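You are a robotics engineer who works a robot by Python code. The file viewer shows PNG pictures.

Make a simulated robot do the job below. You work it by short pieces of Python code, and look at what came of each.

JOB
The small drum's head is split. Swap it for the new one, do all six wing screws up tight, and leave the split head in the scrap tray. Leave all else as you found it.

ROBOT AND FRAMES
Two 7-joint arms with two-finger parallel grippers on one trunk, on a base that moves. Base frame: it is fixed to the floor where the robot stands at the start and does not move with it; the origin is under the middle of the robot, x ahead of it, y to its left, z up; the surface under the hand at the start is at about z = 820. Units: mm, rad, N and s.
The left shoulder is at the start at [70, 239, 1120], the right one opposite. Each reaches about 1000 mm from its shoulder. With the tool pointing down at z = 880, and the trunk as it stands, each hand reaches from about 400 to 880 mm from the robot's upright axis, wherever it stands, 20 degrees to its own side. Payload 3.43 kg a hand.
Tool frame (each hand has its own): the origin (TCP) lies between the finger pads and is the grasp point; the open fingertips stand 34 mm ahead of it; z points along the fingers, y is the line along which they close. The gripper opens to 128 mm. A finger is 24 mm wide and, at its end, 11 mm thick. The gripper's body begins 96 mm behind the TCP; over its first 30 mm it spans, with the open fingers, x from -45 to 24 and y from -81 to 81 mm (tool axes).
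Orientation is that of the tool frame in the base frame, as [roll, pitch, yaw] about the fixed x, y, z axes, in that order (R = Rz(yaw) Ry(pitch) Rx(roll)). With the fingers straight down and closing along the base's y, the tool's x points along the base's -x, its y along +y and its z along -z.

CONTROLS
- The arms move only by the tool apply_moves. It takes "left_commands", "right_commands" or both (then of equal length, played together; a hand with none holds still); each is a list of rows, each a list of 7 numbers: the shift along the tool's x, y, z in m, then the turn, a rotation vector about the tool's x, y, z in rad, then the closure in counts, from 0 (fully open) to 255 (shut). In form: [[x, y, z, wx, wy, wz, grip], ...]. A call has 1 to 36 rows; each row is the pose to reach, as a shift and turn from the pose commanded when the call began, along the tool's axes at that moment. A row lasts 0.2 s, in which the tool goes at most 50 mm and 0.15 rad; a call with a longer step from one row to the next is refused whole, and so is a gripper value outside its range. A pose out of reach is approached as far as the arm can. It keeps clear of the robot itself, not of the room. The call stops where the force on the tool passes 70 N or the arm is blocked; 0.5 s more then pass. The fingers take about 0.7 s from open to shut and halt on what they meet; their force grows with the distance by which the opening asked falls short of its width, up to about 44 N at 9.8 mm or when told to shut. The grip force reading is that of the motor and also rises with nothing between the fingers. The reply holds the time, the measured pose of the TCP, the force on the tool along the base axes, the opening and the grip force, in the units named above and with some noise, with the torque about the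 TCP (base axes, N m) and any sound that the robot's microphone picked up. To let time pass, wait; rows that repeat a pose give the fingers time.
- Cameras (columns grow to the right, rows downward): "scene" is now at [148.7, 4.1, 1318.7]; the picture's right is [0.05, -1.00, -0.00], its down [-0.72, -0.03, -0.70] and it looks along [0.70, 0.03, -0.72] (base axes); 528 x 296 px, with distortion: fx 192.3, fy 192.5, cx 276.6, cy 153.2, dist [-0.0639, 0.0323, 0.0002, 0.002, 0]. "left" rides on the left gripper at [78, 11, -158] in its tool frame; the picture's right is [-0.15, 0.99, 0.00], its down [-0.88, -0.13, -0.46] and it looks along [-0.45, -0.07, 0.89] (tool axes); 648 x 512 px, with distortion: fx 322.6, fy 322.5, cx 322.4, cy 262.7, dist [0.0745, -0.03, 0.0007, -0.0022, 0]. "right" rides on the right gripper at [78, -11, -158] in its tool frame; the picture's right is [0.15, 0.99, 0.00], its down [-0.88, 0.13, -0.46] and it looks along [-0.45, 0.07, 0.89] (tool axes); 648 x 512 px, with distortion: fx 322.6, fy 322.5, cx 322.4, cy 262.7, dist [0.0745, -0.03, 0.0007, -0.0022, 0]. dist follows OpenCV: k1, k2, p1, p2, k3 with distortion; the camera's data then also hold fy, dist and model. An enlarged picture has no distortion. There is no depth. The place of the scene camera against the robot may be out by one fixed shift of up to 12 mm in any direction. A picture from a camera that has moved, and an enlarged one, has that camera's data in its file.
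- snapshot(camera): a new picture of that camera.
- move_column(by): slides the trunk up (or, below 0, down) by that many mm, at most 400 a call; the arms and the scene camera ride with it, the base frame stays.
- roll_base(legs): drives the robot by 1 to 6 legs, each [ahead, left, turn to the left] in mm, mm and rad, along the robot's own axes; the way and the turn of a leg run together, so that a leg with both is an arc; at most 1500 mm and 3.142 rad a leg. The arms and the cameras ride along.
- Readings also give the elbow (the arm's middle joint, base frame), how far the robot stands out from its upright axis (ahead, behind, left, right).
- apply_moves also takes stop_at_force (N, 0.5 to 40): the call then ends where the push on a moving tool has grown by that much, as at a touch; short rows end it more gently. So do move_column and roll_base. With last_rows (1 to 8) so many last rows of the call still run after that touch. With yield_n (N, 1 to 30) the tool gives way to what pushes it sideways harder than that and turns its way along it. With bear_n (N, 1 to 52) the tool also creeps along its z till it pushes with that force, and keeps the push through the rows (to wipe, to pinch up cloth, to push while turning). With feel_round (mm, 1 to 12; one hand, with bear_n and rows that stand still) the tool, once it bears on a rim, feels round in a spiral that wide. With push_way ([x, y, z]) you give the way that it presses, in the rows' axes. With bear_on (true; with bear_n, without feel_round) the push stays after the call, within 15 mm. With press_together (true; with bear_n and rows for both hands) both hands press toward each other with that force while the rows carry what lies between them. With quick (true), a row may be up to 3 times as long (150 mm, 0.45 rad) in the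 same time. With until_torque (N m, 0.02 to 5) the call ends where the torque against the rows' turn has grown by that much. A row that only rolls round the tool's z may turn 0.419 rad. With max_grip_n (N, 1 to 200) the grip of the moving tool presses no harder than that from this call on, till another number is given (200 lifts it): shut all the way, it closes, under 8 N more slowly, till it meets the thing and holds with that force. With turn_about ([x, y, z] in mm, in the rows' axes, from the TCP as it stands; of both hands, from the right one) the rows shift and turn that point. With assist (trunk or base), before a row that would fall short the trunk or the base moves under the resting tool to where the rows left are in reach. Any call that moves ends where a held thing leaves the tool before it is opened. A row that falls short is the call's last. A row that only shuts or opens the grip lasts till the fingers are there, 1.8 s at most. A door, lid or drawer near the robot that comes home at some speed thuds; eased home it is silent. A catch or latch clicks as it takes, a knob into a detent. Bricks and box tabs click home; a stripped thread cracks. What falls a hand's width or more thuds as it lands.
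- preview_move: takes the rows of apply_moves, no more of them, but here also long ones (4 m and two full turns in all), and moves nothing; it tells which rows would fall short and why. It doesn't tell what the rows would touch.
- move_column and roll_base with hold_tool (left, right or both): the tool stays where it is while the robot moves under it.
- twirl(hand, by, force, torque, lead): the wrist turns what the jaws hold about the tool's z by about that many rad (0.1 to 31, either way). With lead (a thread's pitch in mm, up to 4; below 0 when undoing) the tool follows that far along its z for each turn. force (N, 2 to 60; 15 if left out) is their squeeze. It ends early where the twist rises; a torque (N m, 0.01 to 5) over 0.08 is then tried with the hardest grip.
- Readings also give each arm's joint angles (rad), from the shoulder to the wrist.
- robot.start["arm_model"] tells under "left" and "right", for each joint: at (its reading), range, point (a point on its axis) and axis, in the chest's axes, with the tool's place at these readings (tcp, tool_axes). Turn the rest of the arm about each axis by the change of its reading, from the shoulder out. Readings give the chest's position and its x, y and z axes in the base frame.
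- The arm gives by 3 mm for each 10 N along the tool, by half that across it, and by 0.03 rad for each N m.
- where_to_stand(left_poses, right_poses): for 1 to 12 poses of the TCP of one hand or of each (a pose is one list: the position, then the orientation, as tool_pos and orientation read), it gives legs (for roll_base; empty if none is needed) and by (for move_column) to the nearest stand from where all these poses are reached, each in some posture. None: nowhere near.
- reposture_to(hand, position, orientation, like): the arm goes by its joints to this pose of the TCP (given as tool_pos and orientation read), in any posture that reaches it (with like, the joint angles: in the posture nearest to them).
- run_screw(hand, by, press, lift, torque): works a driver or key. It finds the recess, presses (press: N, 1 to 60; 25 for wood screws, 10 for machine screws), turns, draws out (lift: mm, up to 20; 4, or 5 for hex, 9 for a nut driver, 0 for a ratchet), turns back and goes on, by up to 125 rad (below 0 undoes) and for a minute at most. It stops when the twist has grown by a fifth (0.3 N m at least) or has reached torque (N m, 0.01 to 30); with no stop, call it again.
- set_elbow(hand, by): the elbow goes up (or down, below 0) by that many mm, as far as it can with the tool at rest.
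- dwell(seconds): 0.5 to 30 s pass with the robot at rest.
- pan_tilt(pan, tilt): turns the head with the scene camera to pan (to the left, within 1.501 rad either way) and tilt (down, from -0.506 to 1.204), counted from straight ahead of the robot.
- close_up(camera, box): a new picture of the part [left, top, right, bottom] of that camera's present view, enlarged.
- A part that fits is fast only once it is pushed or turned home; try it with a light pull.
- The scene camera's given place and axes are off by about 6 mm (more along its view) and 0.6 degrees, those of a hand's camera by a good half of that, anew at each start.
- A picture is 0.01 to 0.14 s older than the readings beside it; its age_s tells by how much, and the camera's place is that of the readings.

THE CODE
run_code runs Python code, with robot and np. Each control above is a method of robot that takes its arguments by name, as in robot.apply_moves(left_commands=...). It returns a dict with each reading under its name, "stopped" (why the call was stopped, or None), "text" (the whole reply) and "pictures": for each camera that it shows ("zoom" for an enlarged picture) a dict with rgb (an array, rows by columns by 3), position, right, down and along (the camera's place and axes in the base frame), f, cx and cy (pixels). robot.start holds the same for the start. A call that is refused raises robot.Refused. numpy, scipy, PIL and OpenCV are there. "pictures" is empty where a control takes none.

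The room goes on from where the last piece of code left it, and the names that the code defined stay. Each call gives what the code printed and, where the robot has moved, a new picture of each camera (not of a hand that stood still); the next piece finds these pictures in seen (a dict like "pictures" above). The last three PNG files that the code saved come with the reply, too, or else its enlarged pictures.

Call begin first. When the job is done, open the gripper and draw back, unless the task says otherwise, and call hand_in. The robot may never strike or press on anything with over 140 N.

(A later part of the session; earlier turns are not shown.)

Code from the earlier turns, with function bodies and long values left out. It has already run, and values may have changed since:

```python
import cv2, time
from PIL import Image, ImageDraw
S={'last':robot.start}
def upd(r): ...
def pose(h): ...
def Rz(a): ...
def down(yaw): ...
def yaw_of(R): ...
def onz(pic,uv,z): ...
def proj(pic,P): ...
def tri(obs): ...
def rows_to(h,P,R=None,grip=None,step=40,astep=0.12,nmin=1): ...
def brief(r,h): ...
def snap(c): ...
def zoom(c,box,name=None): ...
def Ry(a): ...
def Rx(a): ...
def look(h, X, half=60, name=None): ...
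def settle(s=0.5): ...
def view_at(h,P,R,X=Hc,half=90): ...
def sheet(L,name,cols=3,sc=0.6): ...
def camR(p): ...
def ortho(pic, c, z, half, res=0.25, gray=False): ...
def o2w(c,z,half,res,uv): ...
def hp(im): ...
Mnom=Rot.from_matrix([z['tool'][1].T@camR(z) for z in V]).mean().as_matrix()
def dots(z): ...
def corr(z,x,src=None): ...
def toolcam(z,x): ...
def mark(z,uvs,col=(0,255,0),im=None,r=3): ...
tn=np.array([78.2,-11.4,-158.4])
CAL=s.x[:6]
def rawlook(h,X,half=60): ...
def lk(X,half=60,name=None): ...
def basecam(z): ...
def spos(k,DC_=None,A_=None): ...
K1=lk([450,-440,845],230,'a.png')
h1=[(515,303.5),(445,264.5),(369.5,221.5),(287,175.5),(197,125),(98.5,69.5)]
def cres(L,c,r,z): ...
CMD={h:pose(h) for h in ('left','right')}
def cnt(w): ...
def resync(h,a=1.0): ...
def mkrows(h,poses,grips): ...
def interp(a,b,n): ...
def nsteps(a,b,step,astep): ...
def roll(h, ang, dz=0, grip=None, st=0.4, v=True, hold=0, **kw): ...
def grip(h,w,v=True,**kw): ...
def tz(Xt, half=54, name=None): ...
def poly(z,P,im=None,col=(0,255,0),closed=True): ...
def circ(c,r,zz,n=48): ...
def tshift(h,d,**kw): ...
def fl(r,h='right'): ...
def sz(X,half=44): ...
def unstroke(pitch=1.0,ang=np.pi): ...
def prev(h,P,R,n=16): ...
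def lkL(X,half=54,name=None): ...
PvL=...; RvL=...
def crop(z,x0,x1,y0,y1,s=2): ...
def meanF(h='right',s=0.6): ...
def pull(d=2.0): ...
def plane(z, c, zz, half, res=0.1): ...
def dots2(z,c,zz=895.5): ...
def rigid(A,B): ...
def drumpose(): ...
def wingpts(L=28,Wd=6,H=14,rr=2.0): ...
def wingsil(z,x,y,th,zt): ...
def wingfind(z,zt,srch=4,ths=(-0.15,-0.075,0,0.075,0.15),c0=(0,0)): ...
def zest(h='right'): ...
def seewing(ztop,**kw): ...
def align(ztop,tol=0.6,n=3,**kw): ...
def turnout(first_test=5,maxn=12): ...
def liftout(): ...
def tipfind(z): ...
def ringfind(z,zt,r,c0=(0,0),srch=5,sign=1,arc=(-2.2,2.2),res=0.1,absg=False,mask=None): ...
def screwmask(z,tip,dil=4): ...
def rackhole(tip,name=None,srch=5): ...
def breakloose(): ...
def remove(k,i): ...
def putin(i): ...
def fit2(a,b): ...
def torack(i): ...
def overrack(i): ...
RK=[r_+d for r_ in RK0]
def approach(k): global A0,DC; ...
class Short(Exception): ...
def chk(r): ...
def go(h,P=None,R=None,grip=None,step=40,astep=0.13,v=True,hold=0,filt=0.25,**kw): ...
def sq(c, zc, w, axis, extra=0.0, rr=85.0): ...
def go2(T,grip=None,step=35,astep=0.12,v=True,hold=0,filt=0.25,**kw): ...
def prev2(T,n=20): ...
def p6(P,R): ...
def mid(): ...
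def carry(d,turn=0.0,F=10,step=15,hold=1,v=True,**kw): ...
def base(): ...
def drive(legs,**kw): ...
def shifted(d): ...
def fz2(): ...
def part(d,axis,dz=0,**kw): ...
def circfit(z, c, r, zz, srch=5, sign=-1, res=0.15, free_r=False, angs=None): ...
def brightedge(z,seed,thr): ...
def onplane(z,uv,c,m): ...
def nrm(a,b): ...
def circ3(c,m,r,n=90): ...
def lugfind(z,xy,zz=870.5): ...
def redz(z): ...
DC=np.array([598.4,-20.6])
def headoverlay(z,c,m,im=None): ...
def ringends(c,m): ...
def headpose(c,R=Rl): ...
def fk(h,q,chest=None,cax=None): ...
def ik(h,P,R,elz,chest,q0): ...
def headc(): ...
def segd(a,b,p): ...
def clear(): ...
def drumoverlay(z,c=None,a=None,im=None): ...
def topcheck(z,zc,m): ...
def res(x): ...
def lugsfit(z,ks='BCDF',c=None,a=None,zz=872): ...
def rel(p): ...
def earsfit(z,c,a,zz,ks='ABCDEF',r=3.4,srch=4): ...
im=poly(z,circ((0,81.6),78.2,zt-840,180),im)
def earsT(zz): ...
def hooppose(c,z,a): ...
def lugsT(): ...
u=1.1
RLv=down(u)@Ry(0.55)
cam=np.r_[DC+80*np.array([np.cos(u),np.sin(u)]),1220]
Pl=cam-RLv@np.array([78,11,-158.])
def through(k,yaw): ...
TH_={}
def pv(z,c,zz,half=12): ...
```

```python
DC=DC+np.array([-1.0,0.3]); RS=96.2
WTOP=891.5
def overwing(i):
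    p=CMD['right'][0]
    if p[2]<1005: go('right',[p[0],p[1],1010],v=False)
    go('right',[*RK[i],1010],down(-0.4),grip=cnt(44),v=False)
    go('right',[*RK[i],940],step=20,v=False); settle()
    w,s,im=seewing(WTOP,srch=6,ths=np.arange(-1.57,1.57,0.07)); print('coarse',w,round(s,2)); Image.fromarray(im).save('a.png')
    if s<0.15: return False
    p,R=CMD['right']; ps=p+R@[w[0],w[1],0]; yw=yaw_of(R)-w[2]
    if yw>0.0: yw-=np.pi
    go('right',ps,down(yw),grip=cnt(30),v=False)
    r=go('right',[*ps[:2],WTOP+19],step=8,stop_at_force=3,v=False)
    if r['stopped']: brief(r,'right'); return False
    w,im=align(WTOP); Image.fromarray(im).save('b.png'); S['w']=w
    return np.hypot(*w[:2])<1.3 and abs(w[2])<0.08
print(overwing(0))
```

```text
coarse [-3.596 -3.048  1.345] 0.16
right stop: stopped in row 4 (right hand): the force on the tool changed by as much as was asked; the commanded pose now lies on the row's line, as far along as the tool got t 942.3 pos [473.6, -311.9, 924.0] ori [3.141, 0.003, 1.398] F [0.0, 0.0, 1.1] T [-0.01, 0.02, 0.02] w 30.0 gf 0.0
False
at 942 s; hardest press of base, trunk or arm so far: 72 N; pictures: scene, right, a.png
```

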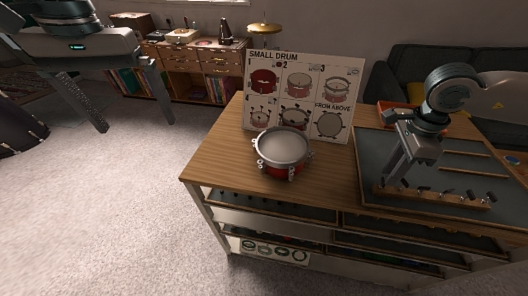

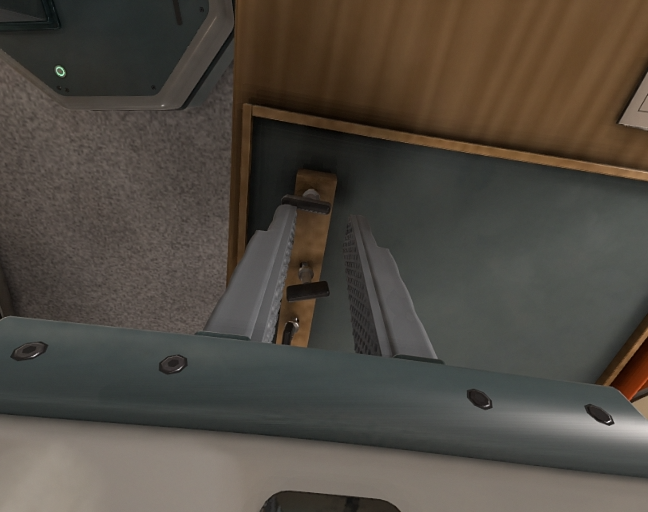

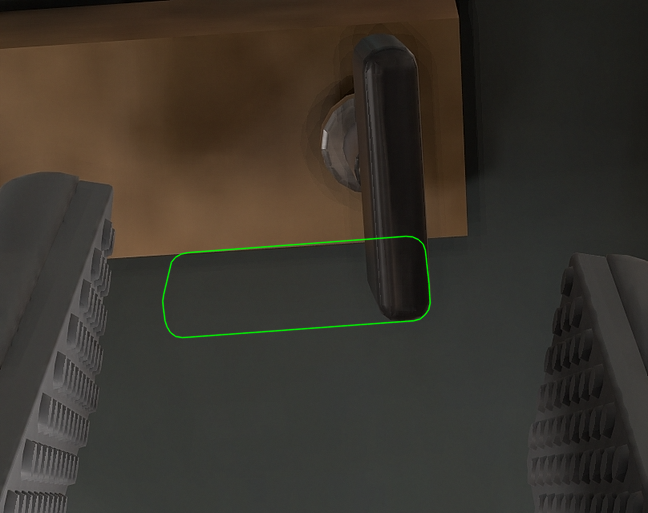

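```python
tshift('right',[0,0,-25],step=6,v=False)
def seewing(ztop,half=54,**kw):
    zt=zest()-ztop; z=tz([0,0,zt+7],half); return wingfind(z,zt,**kw)
WING={}
def survey(i):
    p=CMD['right'][0]
    if p[2]<945: go('right',[p[0],p[1],950],v=False)
    go('right',[*RK[i],950],down(-0.4),grip=cnt(70),v=False); settle()
    w,s,im=seewing(WTOP,half=65,srch=10,ths=np.arange(-1.57,1.57,0.07))
    p,R=CMD['right']; p=0.5*(p+pose('right')[0]); ps=(p+R@[w[0],w[1],0])[:2]; yw=yaw_of(R)-w[2]
    if yw>0.0: yw-=np.pi
    WING[i]=(ps,yw); print(i,'coarse',w,round(s,2),ps-RK[i],yw); return im
sheet([survey(i) for i in range(6)],'a.png',cols=3,sc=0.6)
```

```text
0 coarse [ 9.24   6.34  -0.241] 0.22 [-6.362  8.619] -0.1593080352897615
1 coarse [-2.838  0.832 -0.445] 0.23 [ 2.028 -1.007] -3.095764593776207
2 coarse [8.524 5.043 1.313] 0.21 [-5.983  6.283] -1.713315447782167
3 coarse [ 2.824 -5.721  0.91 ] 0.2 [-5.402 -4.601] -1.310025700951027
4 coarse [ 2.121 -6.144 -0.195] 0.3 [-4.956 -3.152] -0.20456281102035365
5 coarse [-0.056 -0.483 -0.213] 0.3 [-0.671  0.638] -0.1869205832883934
at 955 s; hardest press of base, trunk or arm so far: 72 N; pictures: scene, right, a.png
```

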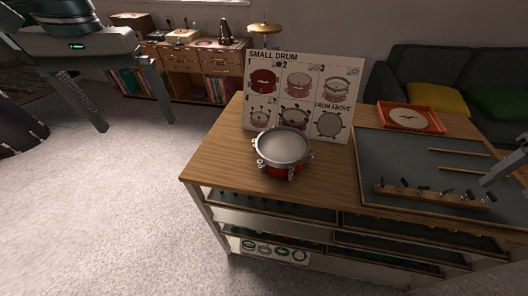

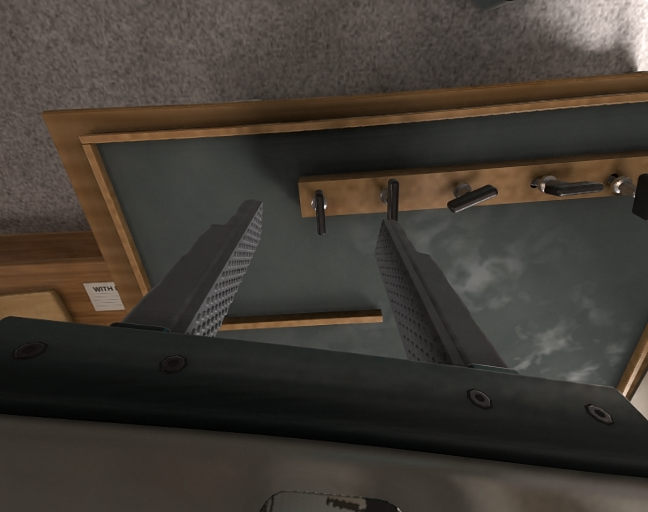

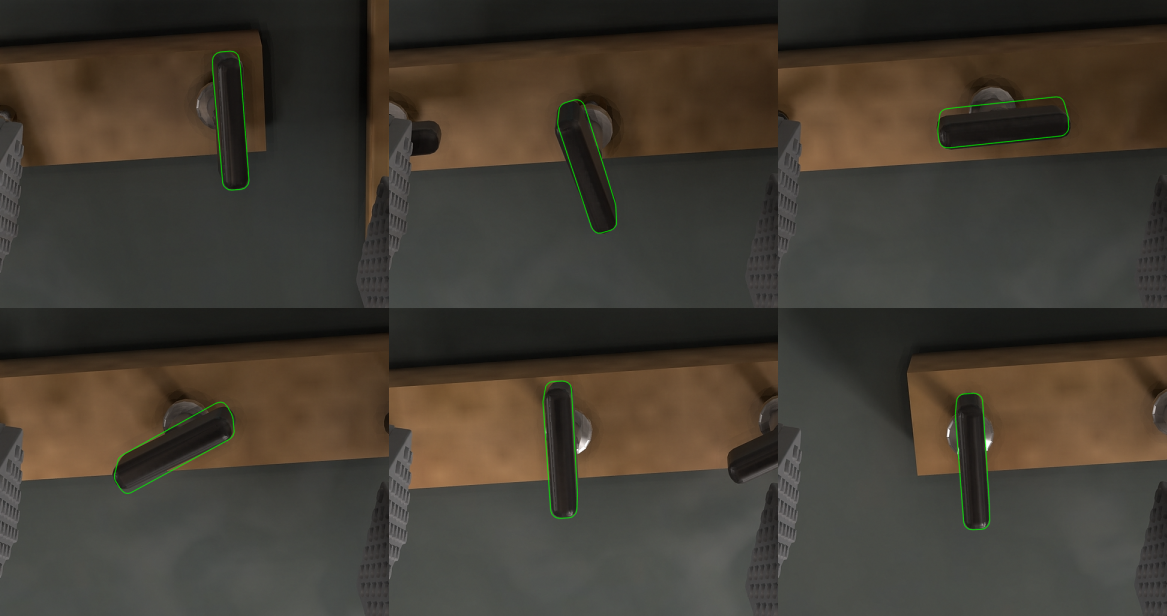

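```python
go('right',[RK[5][0]+25,RK[5][1],950],down(-0.3),grip=0,v=False);settle(); Ka=lk([*RK[5],852],54,'a.png')
go('right',[RK[0][0]+25,RK[0][1],950],down(-0.3),v=False);settle(); Kb=lk([*RK[0],852],54,'b.png')
oldcor=onz(K1,[(80,25),(66,83),(545,293),(517,330)],852)[:,:2]; oldh=onz(K1,h1,852)[:,:2]
print(oldcor,oldh)
for z,nm in ((Ka,'a.png'),(Kb,'b.png')):
    Image.fromarray(mark(z,proj(z,np.c_[np.vstack([oldcor,oldh]),np.full(10,852)]),r=6)).save(nm)
```

```text
[[ 402.056 -582.065]
 [ 429.314 -587.257]
 [ 459.036 -291.058]
 [ 486.754 -295.892]] [[ 470.72  -305.873]
 [ 460.43  -359.025]
 [ 449.681 -412.133]
 [ 439.392 -465.296]
 [ 428.952 -518.48 ]
 [ 418.425 -571.601]]
at 959 s; hardest press of base, trunk or arm so far: 72 N; pictures: scene, right, a.png, b.png
```

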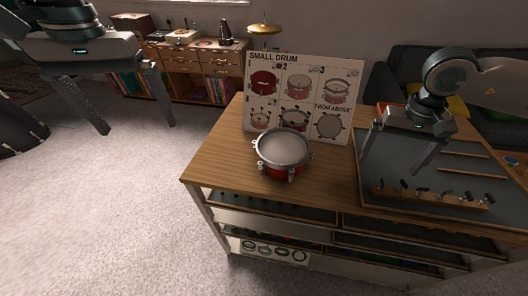

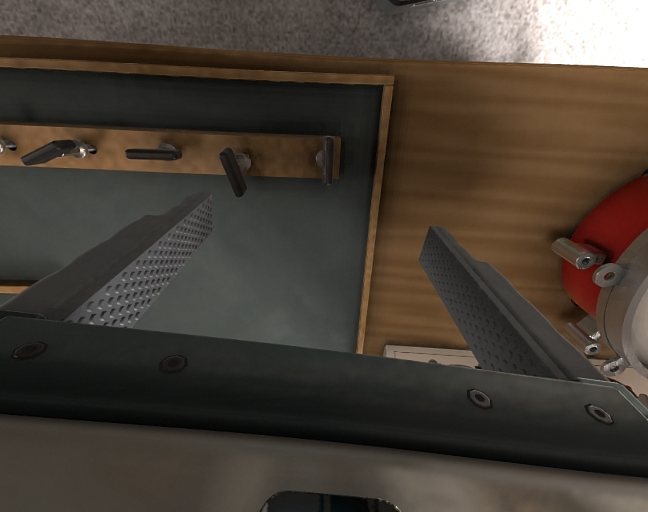

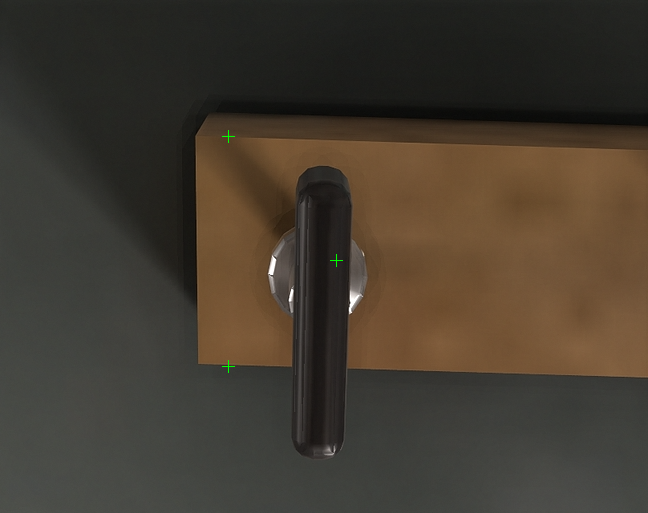

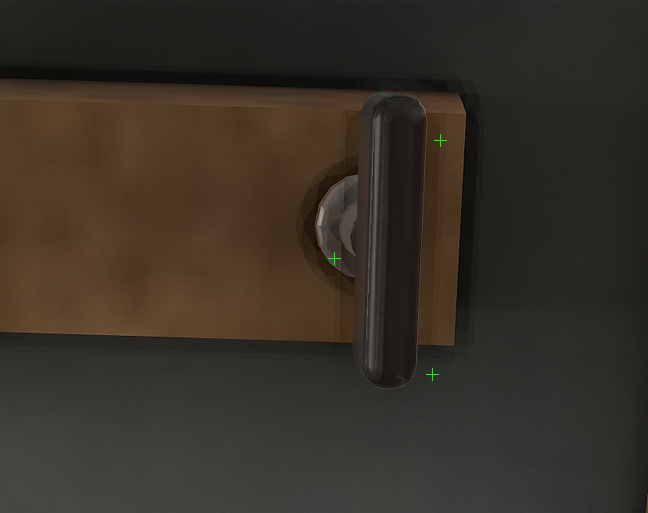

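```python
go('right',[RK[1][0]+25,RK[1][1]-40,960],down(0.1),v=False);settle(); Kc=lk([*RK[0],852],54,'a.png')
print(tri([(Ka,(198,363)),(K1,(66,83))]),tri([(Kb,(454,345)),(K1,(517,330))]))
print(tri([(Ka,(196,134)),(K1,(80,25))]),tri([(Kb,(466,113)),(K1,(545,293))]))
```

```text
(array([ 430.281, -592.122,  841.709]), [0.45191368091537415, 0.4519136809156819]) (array([ 486.604, -292.665,  846.154]), [1.6084803053137764, 1.608480305313724])
(array([ 402.059, -586.787,  841.557]), [0.47536734350457976, 0.4753673435044622]) (array([ 458.589, -287.517,  846.019]), [1.3937229012933228, 1.3937229012931607])
at 961 s; hardest press of base, trunk or arm so far: 72 N; pictures: scene, right, a.png
```

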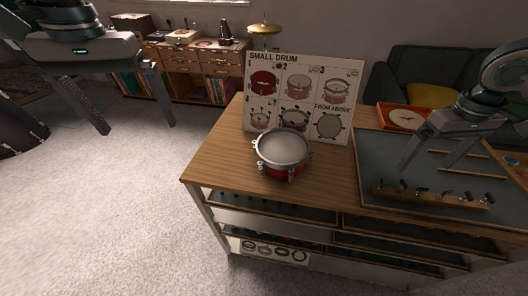

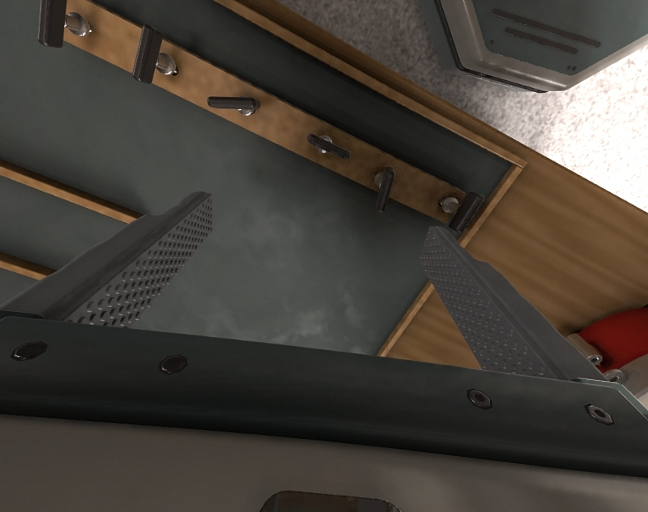

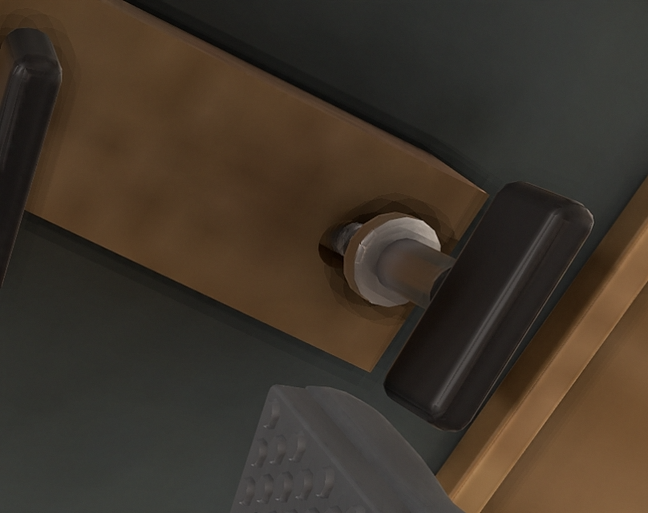

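```python
print(tri([(Kb,(454,345)),(Kc,(372,372))]),tri([(Kb,(466,113)),(Kc,(488,192))]))
print('wing top',tri([(Kb,(396,246)),(Kc,(510,316))]))
print('collar',tri([(Kb,(363,228)),(Kc,(398,262))]))
print('hole',[onz(Kc,(346,246),zz) for zz in (844,847,850)])
```

```text
(array([ 485.033, -292.632,  847.282]), [0.3361058570638128, 0.33610585706358065]) (array([ 457.46 , -287.457,  846.153]), [0.2875340464544381, 0.28753404645441955])
wing top (array([ 464.618, -297.698,  885.245]), [0.20473417237969835, 0.20473417237979116])
collar (array([ 466.703, -301.627,  859.892]), [0.3442077957385641, 0.3442077957385729])
hole [array([[ 469.904, -302.185,  844.   ]]), array([[ 469.301, -303.492,  847.   ]]), array([[ 468.698, -304.799,  850.   ]])]
at 961 s; hardest press of base, trunk or arm so far: 72 N; pictures: none, as the robot has not moved
```

```python
RKZ=846.5; WTOP=886.7
ea=onz(Ka,[(198,363),(196,134)],RKZ)[:,:2].mean(0); eb=onz(Kb,[(454,345),(466,113)],RKZ)[:,:2].mean(0)
L=np.linalg.norm(ea-eb); u_=(ea-eb)/L; print(ea,eb,L)
RK=[eb+u_*((L-275)/2+55*i) for i in range(6)]; print(RK)
def pick(i):
    p=CMD['right'][0]
    if p[2]<945: go('right',[p[0],p[1],950],v=False)
    if np.linalg.norm(p[:2]-RK[i])>120 and p[1]>-250:
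        go('right',[p[0],p[1],1000],v=False); go('right',[*RK[i],1000],down(-0.4),v=False)
    ps,yw=WING[i]
    if yw<-2.9: yw+=np.pi
    ps=ps+[1.3,-0.5]
    go('right',[*ps,940],down(yw),grip=cnt(34),v=False); settle()
    w,s,im=seewing(WTOP,srch=5,ths=np.arange(-0.3,0.31,0.06)); print('fine',w,round(s,2)); Image.fromarray(im).save('a.png')
    if s<0.17: return False
    p,R=CMD['right']; ps=p+R@[w[0],w[1],0]
    r=go('right',[*ps[:2],WTOP+19],R@Rz(w[2]),step=8,stop_at_force=3,v=False)
    if r['stopped']: brief(r,'right'); return False
    for k in range(3):
        settle(); w,s,im=seewing(WTOP,srch=6); p,R=CMD['right']; pm=0.5*(p+pose('right')[0])
        hole=(R.T@(np.r_[RK[i],pm[2]]-pm))[:2]; d=np.array([w[0],hole[1]]); print('wing',w,round(s,2),'hole',hole)
        if np.linalg.norm(d)<0.7 and abs(w[2])<0.05 or k==2: break
        go('right',p+R@np.r_[d*(1 if np.linalg.norm(d)>2.5 else .7),0],R@Rz(w[2]*0.8),filt=0,v=False)
    Image.fromarray(im).save('b.png'); S['w']=w; S['hole']=hole
    if s<0.17 or np.linalg.norm(d)>1.5: return False
    r=grip('right',0); settle(); S['TIP']=zest()-826
    r=tshift('right',[0,0,-26],step=3,stop_at_force=4)
    if r['stopped']: return False
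    tshift('right',[0,0,-14],v=False); settle(); return True
print(pick(0))
TIP=S['TIP']; z=tz([0,0,TIP-20]); print(TIP); 
im=poly(z,circ((0,0),2.5,TIP)); Image.fromarray(im).save('c.png')
```

```text
[ 415.739 -589.088] [ 471.    -290.028] 304.122861601329
[array([ 468.354, -304.347]), array([ 458.36 , -358.431]), array([ 448.366, -412.516]), array([ 438.373, -466.6  ]), array([ 428.379, -520.685]), array([ 418.385, -574.769])]
fine [ 0.815 -0.657  0.016] 0.19
wing [-0.931 -0.038  0.01 ] 0.24 hole [-4.779 -5.096]
wing [-0.03   5.985  0.042] 0.16 hole [-4.13   0.501]
False
Traceback (most recent call last):
  File "code121", line 32, in <module>
    TIP=S['TIP']; z=tz([0,0,TIP-20]); print(TIP);
        ~^^^^^^^
KeyError: 'TIP'
at 966 s; hardest press of base, trunk or arm so far: 72 N; pictures: scene, right, a.png, b.png
```

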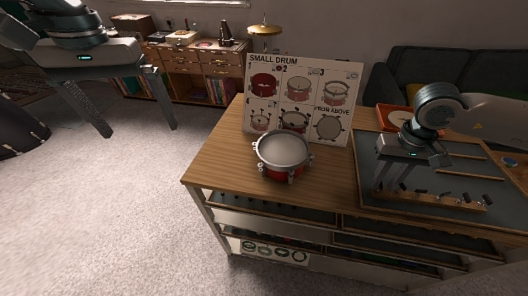

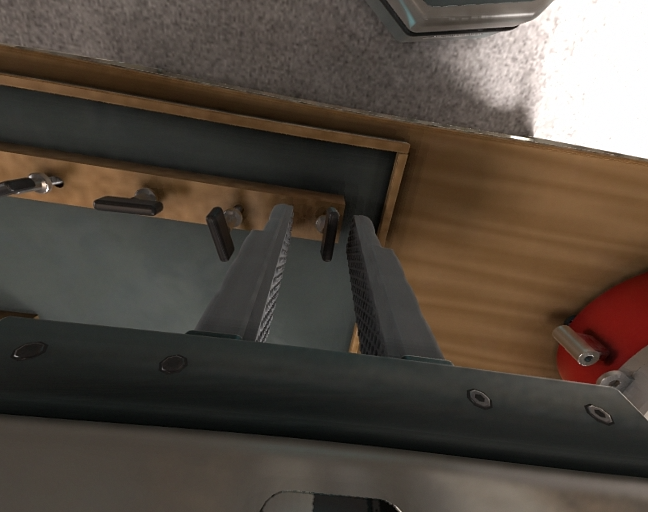

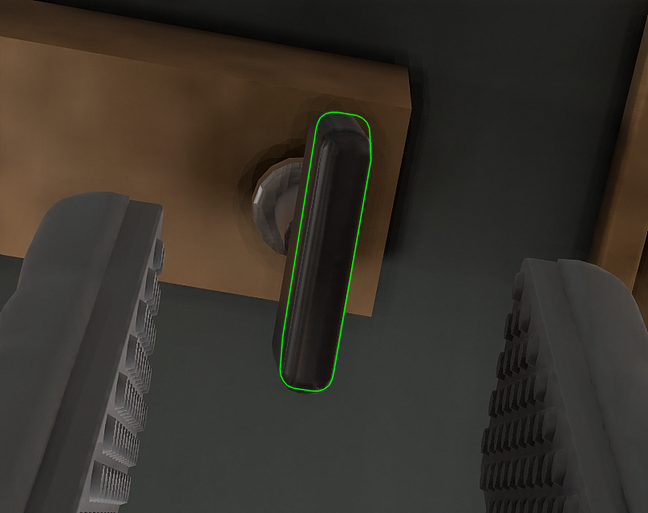

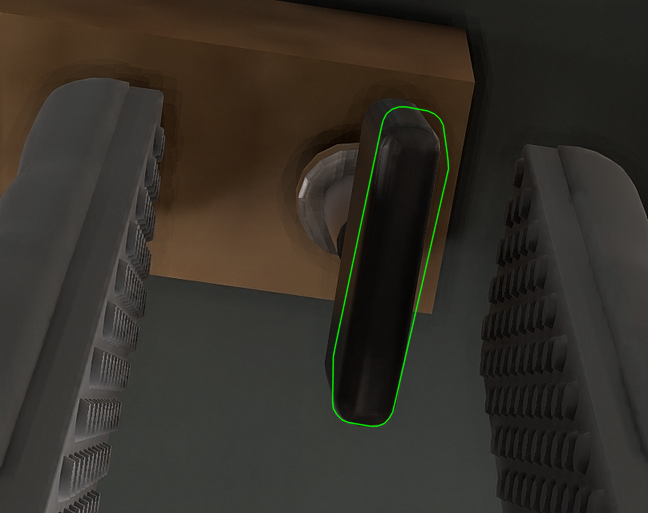

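```python
def rot_about(h,pt_tool,Rnew,**kw):
    p,R=CMD[h]; X=p+R@np.array(pt_tool,float); return go(h,X-Rnew@np.array(pt_tool,float),Rnew,filt=0,**kw)
def grab(w,hole):
    ang=np.arctan2(hole[0]-w[0],44.); p,R=CMD['right']; print('lean deg',np.degrees(ang))
    rot_about('right',[w[0],0,26],R@Ry(ang),astep=0.04,v=False)
    r=grip('right',0); settle()
    rot_about('right',[0,0,70],R,astep=0.03,v=False); f,t=meanF(); print(f,t); S['TIP']=zest()-826
    r=tshift('right',[0,0,-26],step=3,stop_at_force=4,v=False)
    if r['stopped']: brief(r,'right'); return False
    tshift('right',[0,0,-16],v=False); settle(); return True
print(grab(S['w'],S['hole']))
TIP=S['TIP']; z=tz([0,0,TIP-25]); print(TIP); tip,s=tipfind(z); print(tip,s)
def inhand(z,tip,wx=0):
    im=poly(z,circ(tip,2.5,TIP),None,(255,0,0))
    cv2.polylines(im,[np.round(wingsil(z,wx,0,0,TIP-61)[0]*16).astype(np.int32)],True,(0,255,0),1,cv2.LINE_AA,4); return im
Image.fromarray(inhand(z,tip)).save('c.png')
```

```text
lean deg -5.324741931471716
right stop: None t 967.6 pos [462.5, -303.3, 906.6] ori [-3.138, 0.089, 2.96] F [0.0, 0.6, -0.5] T [0.01, 0.0, 0.01] w 5.5 gf 44.1
[-0.5 -0.1  2.5] [0.03 0.02 0.02]
True
80.42041536910278
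[-0.3  0. ] 0.49842777004023037
at 973 s; hardest press of base, trunk or arm so far: 72 N; pictures: scene, right, c.png
```

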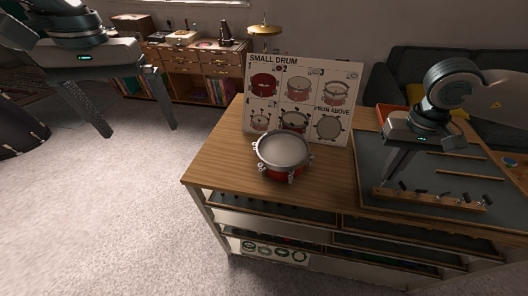

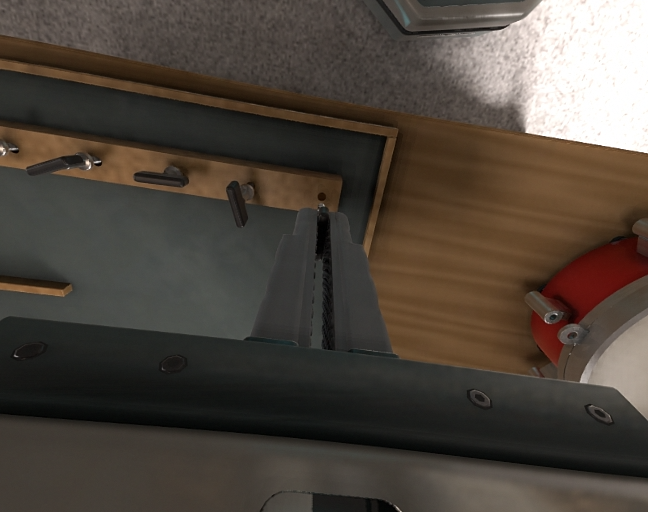

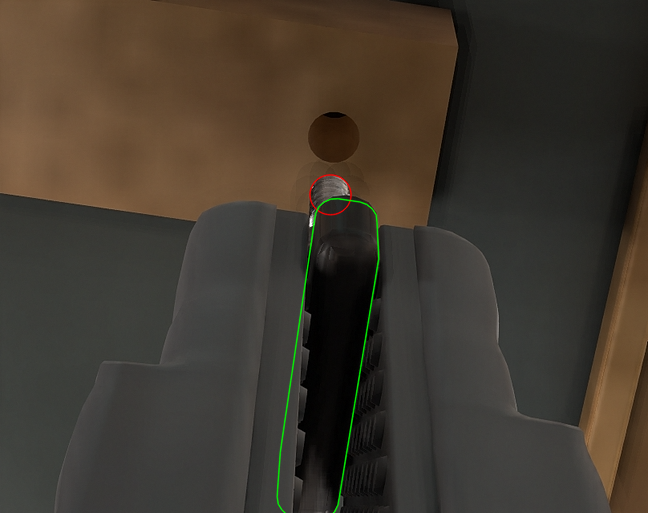

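```python
EARZ=893.8
def ringscore(z,zt,rs,c0,srch,mask=None,arc=(-2.4,2.4),res=0.1):
    half=srch+max(r for r,_ in rs)+1
    im,X,Y=plane(z,c0,zt,half,res); L=cv2.GaussianBlur(np.log(im.astype(np.float32)+10),(0,0),0.15/res)
    gx=-cv2.Sobel(L,cv2.CV_32F,0,1); gy=cv2.Sobel(L,cv2.CV_32F,1,0)
    if mask is not None:
        mk=plane({**z,'rgb':mask.astype(np.float32)},c0,zt,half,res)[0]>0.5; gx[mk]=0;gy[mk]=0
    n=L.shape[0]; m=int(srch/res); sc_=np.zeros((2*m+1,2*m+1)); A=np.linspace(arc[0],arc[1],48)
    for a in A:
        d=np.minimum(np.abs(gx*np.cos(a)+gy*np.sin(a)).max(2),0.6)-0.5*np.minimum(np.abs(-gx*np.sin(a)+gy*np.cos(a)).max(2),0.6)
        for r,w in rs:
            i=int(round(n/2-0.5-r*np.cos(a)/res)); j=int(round(n/2-0.5+r*np.sin(a)/res)); sc_+=w*d[i-m:i+m+1,j-m:j+m+1]
    sc_=cv2.GaussianBlur(sc_/len(A),(0,0),1); i,j=np.unravel_index(sc_.argmax(),sc_.shape)
    return np.array([c0[0]-(i-m)*res,c0[1]+(j-m)*res]),sc_.max()
def earfind(tip,srch=5,name=None):
    zt=zest()-EARZ; z=tz([0,0,zt-10]); c,s=ringscore(z,zt,[(3.55,0.5),(8.8,0.5)],tip,srch,screwmask(z,tip))
    im=poly(z,circ(c,3.55,zt)); im=poly(z,circ(c,8.8,zt),im); im=poly(z,circ(tip,2.5,TIP),im,(255,0,0))
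    if name: Image.fromarray(im).save(name)
    return c,s
def overear(k,tip,yaw=0.4):
    p=CMD['right'][0]; go('right',[p[0],p[1],1030],v=False)
    go('right',[*spos(k),1030],down(yaw),v=False)
    r=go('right',[*spos(k),EARZ+TIP+22],step=10,v=False); settle()
    c,s=earfind(tip,6,'a.png'); print('ear',c,round(s,2))
    if s<0.12: return False
    d=c-tip; tshift('right',[d[0],d[1],15],step=8,v=False); settle()
    for j in range(4):
        c,s=earfind(tip,3,'b.png'); d=c-tip; print(d,round(s,2))
        if np.linalg.norm(d)<0.5 or s<0.1: break
        tshift('right',[0.6*d[0],0.6*d[1],0],v=False); settle()
    return np.linalg.norm(d)<0.8 and s>=0.1
go('left',PvL+[0,40,60],RvL,v=False); go('left',PvL+[-5,30,10],RvL,v=False)
print(overear('B',tip))
z=lkL([*spos('B'),890],54,'c.png')
```

```text
Traceback (most recent call last):
  File "code123", line 33, in <module>
    go('left',PvL+[0,40,60],RvL,v=False); go('left',PvL+[-5,30,10],RvL,v=False)
                                          ~~^^^^^^^^^^^^^^^^^^^^^^^^^^^^^^^^^^^
  File "code64", line 15, in go
    if sh: raise Short(sh)
           ^^^^^^^^^^^^^^^
Short: left hand out of reach, approached as far as the arm can: row 2 (row 2: joint 4 at its end (1 is at the shoulder); short by 9.0 mm and 0.0 rad)
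at 978 s; hardest press of base, trunk or arm so far: 72 N; pictures: scene, left
```

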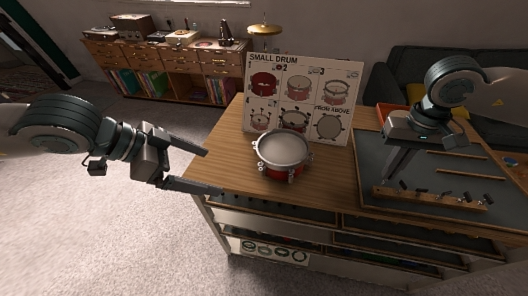

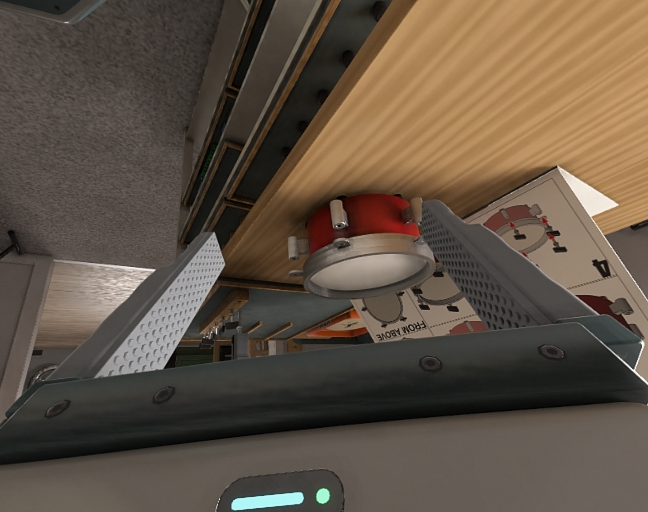

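```python
print(S['last']['left_elbow'],pose('left')[0])
print(overear('B',tip))
z=lkL([*spos('B'),890],54,'c.png')
```

```text
[258.5, 635.8, 1145.9] [446.7 182.6 976.8]
ear [-0.2 -1.8] 0.44
[-0.4  1.4] 0.37
[0.2 0.5] 0.39
[0.2 0.6] 0.4
[ 0.6 -0.3] 0.38
True
at 989 s; hardest press of base, trunk or arm so far: 72 N; pictures: scene, right, a.png, b.png, c.png
```

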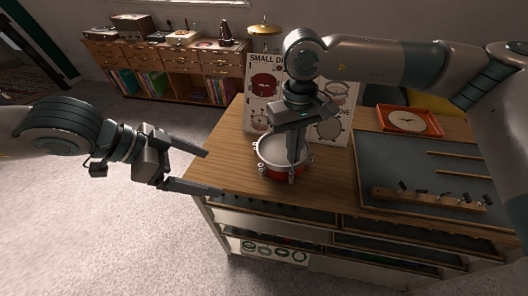

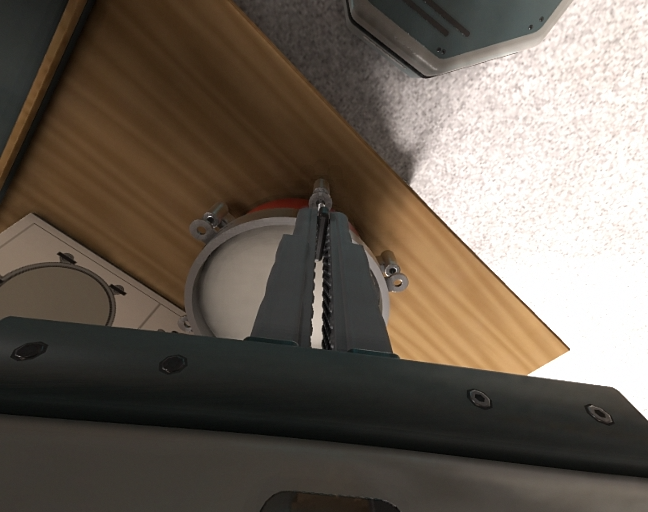

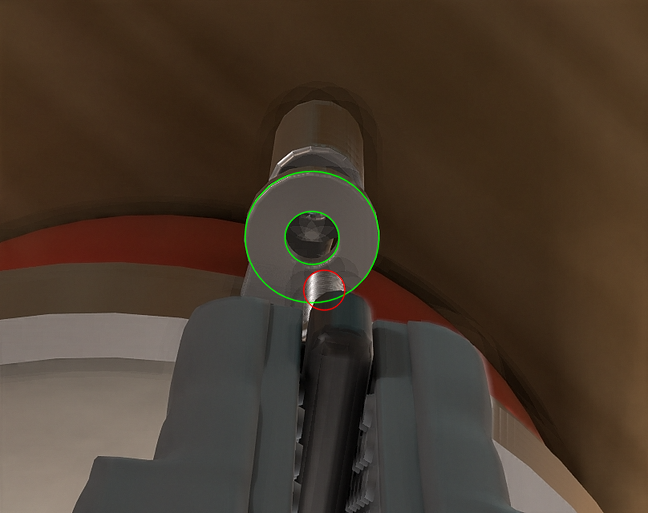

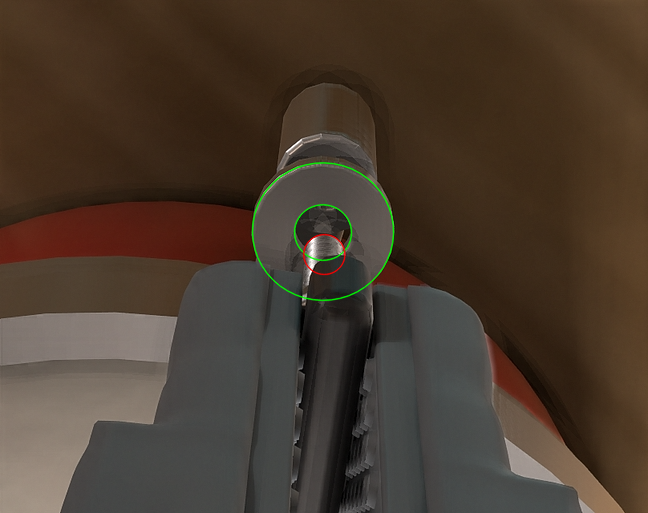

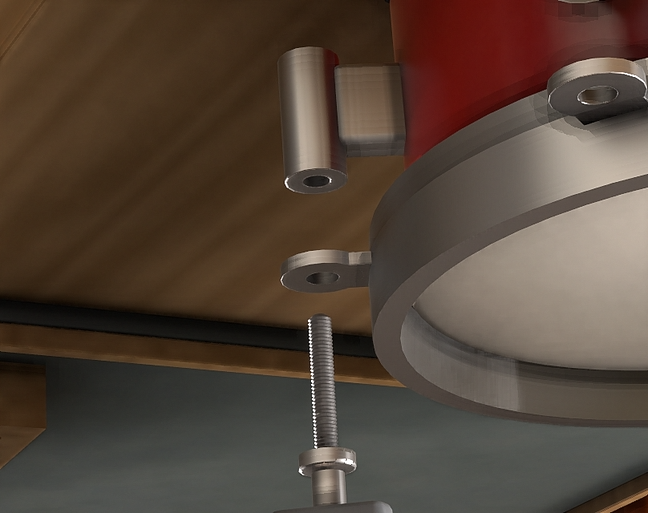

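```python
def tipz(): return zest()-TIP
r=go('right',[*CMD['right'][0][:2],877+TIP],step=2,stop_at_force=2,filt=0); print(tipz())
ims=[lkL([*spos('B'),885],54)]
if not r['stopped']:
    r=go('right',[*CMD['right'][0][:2],863+TIP],step=1,stop_at_force=2.5,filt=0); print(tipz(),meanF())
    ims.append(lkL([*spos('B'),885],54))
sheet([crop(z,230,420,130,460) for z in ims],'a.png',cols=2,sc=1)
```

```text
right stop: stopped in row 7 (right hand): the force on the tool changed by as much as was asked; the commanded pose now lies on the row's line, as far along as the tool got t 990.4 pos [502.6, -44.6, 971.5] ori [-3.138, 0.005, -2.745] F [-0.4, 0.1, -0.1] T [-0.02, -0.01, 0.02] w 5.5 gf 44.3
891.0795846308972
at 990 s; hardest press of base, trunk or arm so far: 72 N; pictures: scene, right, a.png
```

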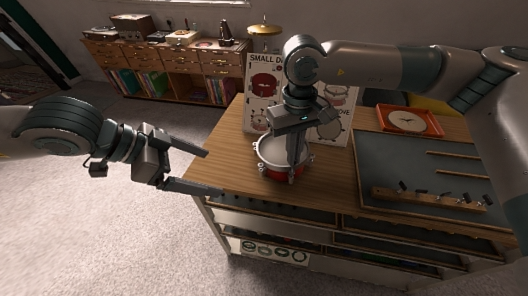

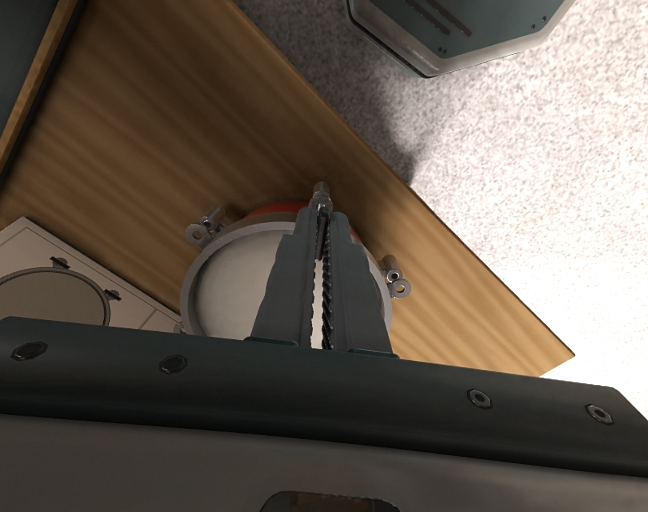

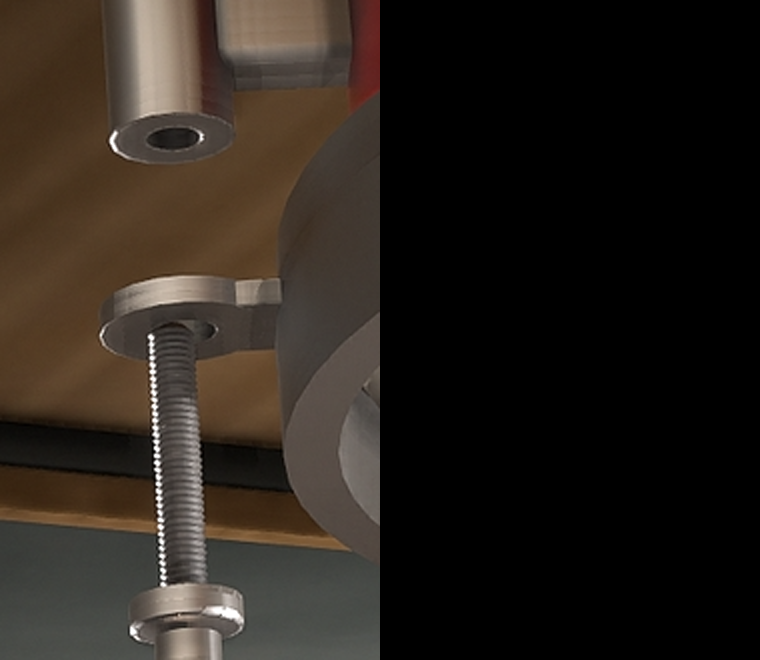

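```python
EARZ=892.0
def through_ear(tip):
    for j in range(5):
        r=go('right',[*CMD['right'][0][:2],878+TIP],step=2,stop_at_force=2,filt=0,v=False)
        if not r['stopped']: return True
        zt=TIP+0.3; z=tz([0,0,zt-10]); c,s=ringscore(z,zt,[(3.55,0.3),(8.8,0.7)],tip,3,screwmask(z,tip)); d=c-tip
        print('stopped at',round(tipz(),1),'offset',d,round(s,2))
        Image.fromarray(poly(z,circ(tip,2.5,TIP),poly(z,circ(c,8.8,zt)),(255,0,0))).save('b.png')
        if s<0.1 or tipz()<887: return False
        tshift('right',[0.85*d[0],0.85*d[1],-0.7],v=False)
    return False
zt=TIP+0.3; z=tz([0,0,zt-10]); c,s=ringscore(z,zt,[(3.55,0.3),(8.8,0.7)],tip,3,screwmask(z,tip)); d=c-tip; print(d,s)
tshift('right',[0.85*d[0],0.85*d[1],-0.7],v=False)
ok=through_ear(tip); print(ok,tipz())
ims=[lkL([*spos('B'),885],54)]
if ok:
    r=go('right',[*CMD['right'][0][:2],861+TIP],step=1,stop_at_force=2.5,filt=0); print(tipz(),meanF())
    ims.append(lkL([*spos('B'),885],54))
sheet([crop(z,230,420,130,460) for z in ims],'a.png',cols=2,sc=1)
```

```text
[-0.3 -0.3] 0.26597893310451004
True 878.4897923154485
right stop: stopped in row 13 (right hand): the force on the tool changed by as much as was asked; the commanded pose now lies on the row's line, as far along as the tool got t 995.8 pos [503.6, -44.7, 949.0] ori [-3.138, 0.005, -2.745] F [0.2, 0.4, -0.6] T [0.0, 0.0, -0.01] w 5.5 gf 43.7
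868.5795846308972 (array([ 0.3, -0.5, -0.8]), array([ 0.04, -0.02,  0.03]))
at 996 s; hardest press of base, trunk or arm so far: 72 N; pictures: scene, right, a.png
```

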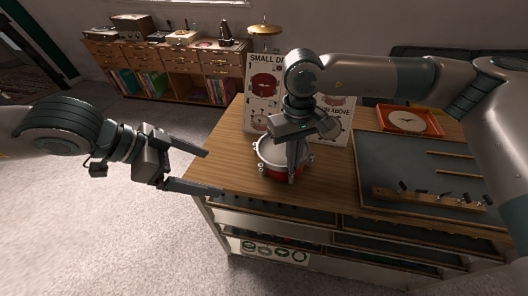

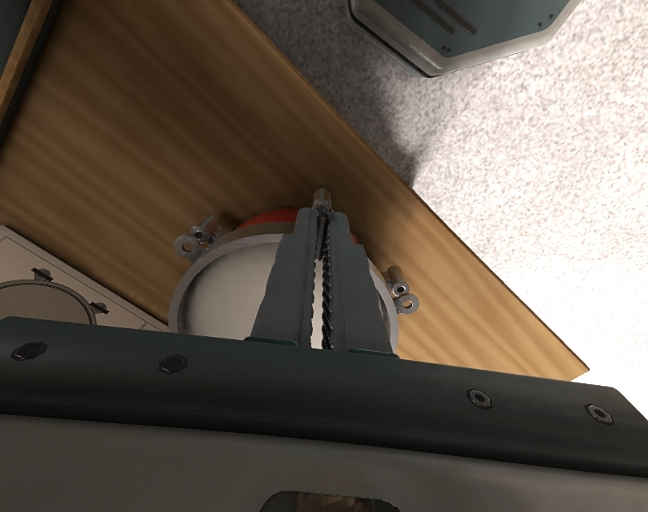

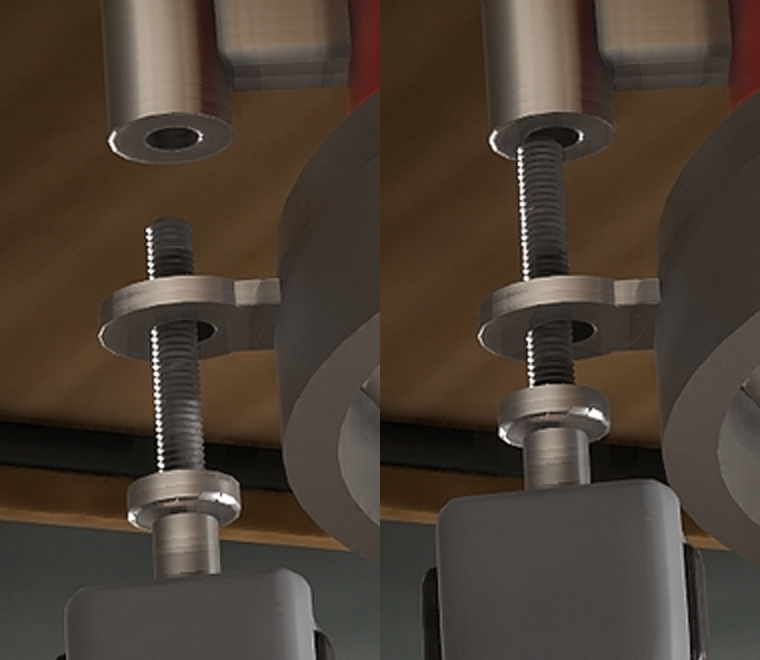

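```python
go('right',CMD['right'][0]+[1.1,0.3,0.3],filt=0,v=False)
r=upd(robot.apply_moves(right_commands=[[0,0,0,0,0,0,255]]*3,bear_n=4,feel_round=2)); resync('right')
print([l for l in r['text'].split('\n') if not l.startswith('left')]); print(tipz())
z=lkL([*spos('B'),885],54); sheet([crop(z,230,420,130,460)],'a.png',cols=1,sc=1)
```

```text
['clock: 1003.4', 'right_tool_pos: [504.5, -45.4, 944.8]', 'right_orientation: [-3.141, 0.005, -2.745]', 'right_contact_force: [1.0, 0.4, 0.0]', 'right_mean force: [-0.03, 0.2, 3.47]', 'right_torque: [-0.08, 0.2, -0.01]', 'right_grip_width: 5.5', 'right_gripper_force: 44.2', 'right_joint angles: [1.614, 0.436, -1.503, 2.035, -1.504, 1.628, -1.939]', 'right_elbow: [477.3, -383.5, 1161.4]', "right joints allow a turn about the tool's z of: [4.887, -1.047]", 'the right tool went since the first touch: [-1.5, -0.8, 0.0]', 'trunk travel left (down, up): [-621.0, 319.0]', 'robot x, y, heading: [7.8, 9.8, -0.003]', 'stands out: [561.0, 299.0, 695.0, 455.0]', 'chest position: [8.8, 9.1, 1141.2]', 'chest axes: [[1.0, 0.0005, -0.0038], [-0.0005, 1.0, -0.0013], [0.0038, 0.0013, 1.0]]', 'head pan, tilt: [-0.002, 0.799]', 'hardest press of base, trunk or arm so far: 72 N', 'stops so far: 1', 'stopped in row 3 (right hand): it sank and bears again, or is held from two sides; the commanded pose is now the measured one']
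864.3795846308972
at 1003 s; hardest press of base, trunk or arm so far: 72 N; pictures: scene, right, a.png
```

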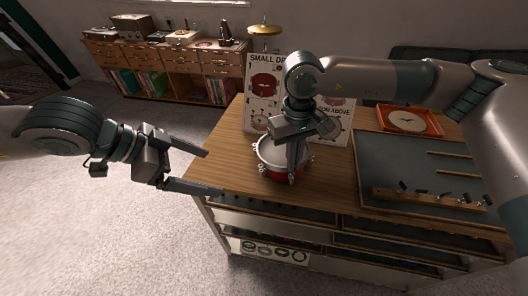

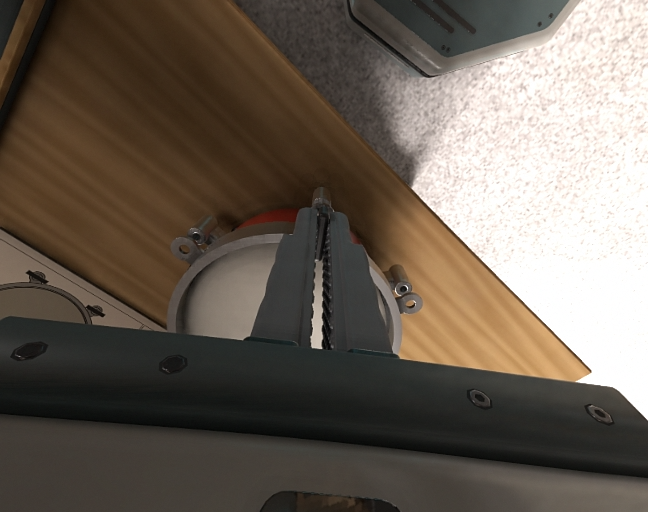

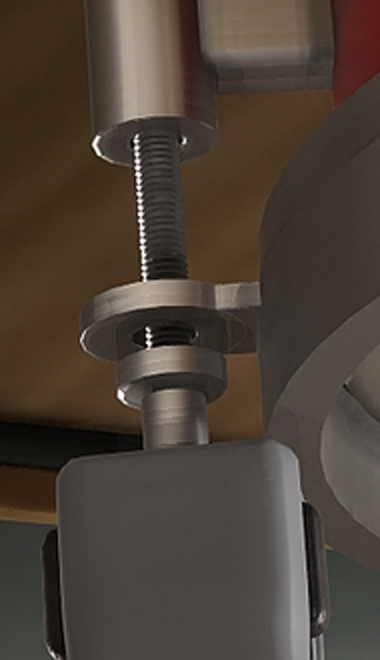

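```python
def rollb(ang,F=3,st=0.3,tq=0.15,hold=1):
    n=int(np.ceil(abs(ang)/st)); rows=[[0,0,0,0,0,ang*k/n,255] for k in range(1,n+1)]; rows+=[rows[-1]]*hold
    r=upd(robot.apply_moves(right_commands=rows,bear_n=F,until_torque=tq)); p,R=CMD['right']
    yw=yaw_of(pose('right')[1]) if r['stopped'] else yaw_of(R@Rz(ang))
    CMD['right']=(np.r_[0.5*(p[:2]+pose('right')[0][:2]),pose('right')[0][2]],down(yw))
    print(r['stopped'],fl(r),r['right_joint angles'][6])
    if chk(r): raise Short(chk(r))
    return r
CMD['right']=(CMD['right'][0],down(yaw_of(CMD['right'][1])))
ims=[z]
r=rollb(2.2); ims.append(lkL([*spos('B'),885],54))
r=rollb(2.2); ims.append(lkL([*spos('B'),885],54))
tshift('right',[0,0,-2.5],step=1.25,v=False); print(meanF(s=0.8)); tshift('right',[0,0,2],step=1.25,v=False)
sheet([crop(z,230,420,130,460) for z in ims],'a.png',cols=3,sc=1)
```

```text
None F[-2.1, -2.3, 3.3] T[-0.18, 0.18, 0.04] z945.4 w5.5 0.264
None F[-3.0, 0.1, 2.3] T[-0.12, 0.18, 0.01] z944.2 w5.5 2.459
(array([-2.5, -0.5, -2.6]), array([-0.07,  0.24, -0.02]))
at 1010 s; hardest press of base, trunk or arm so far: 72 N; pictures: scene, right, a.png
```

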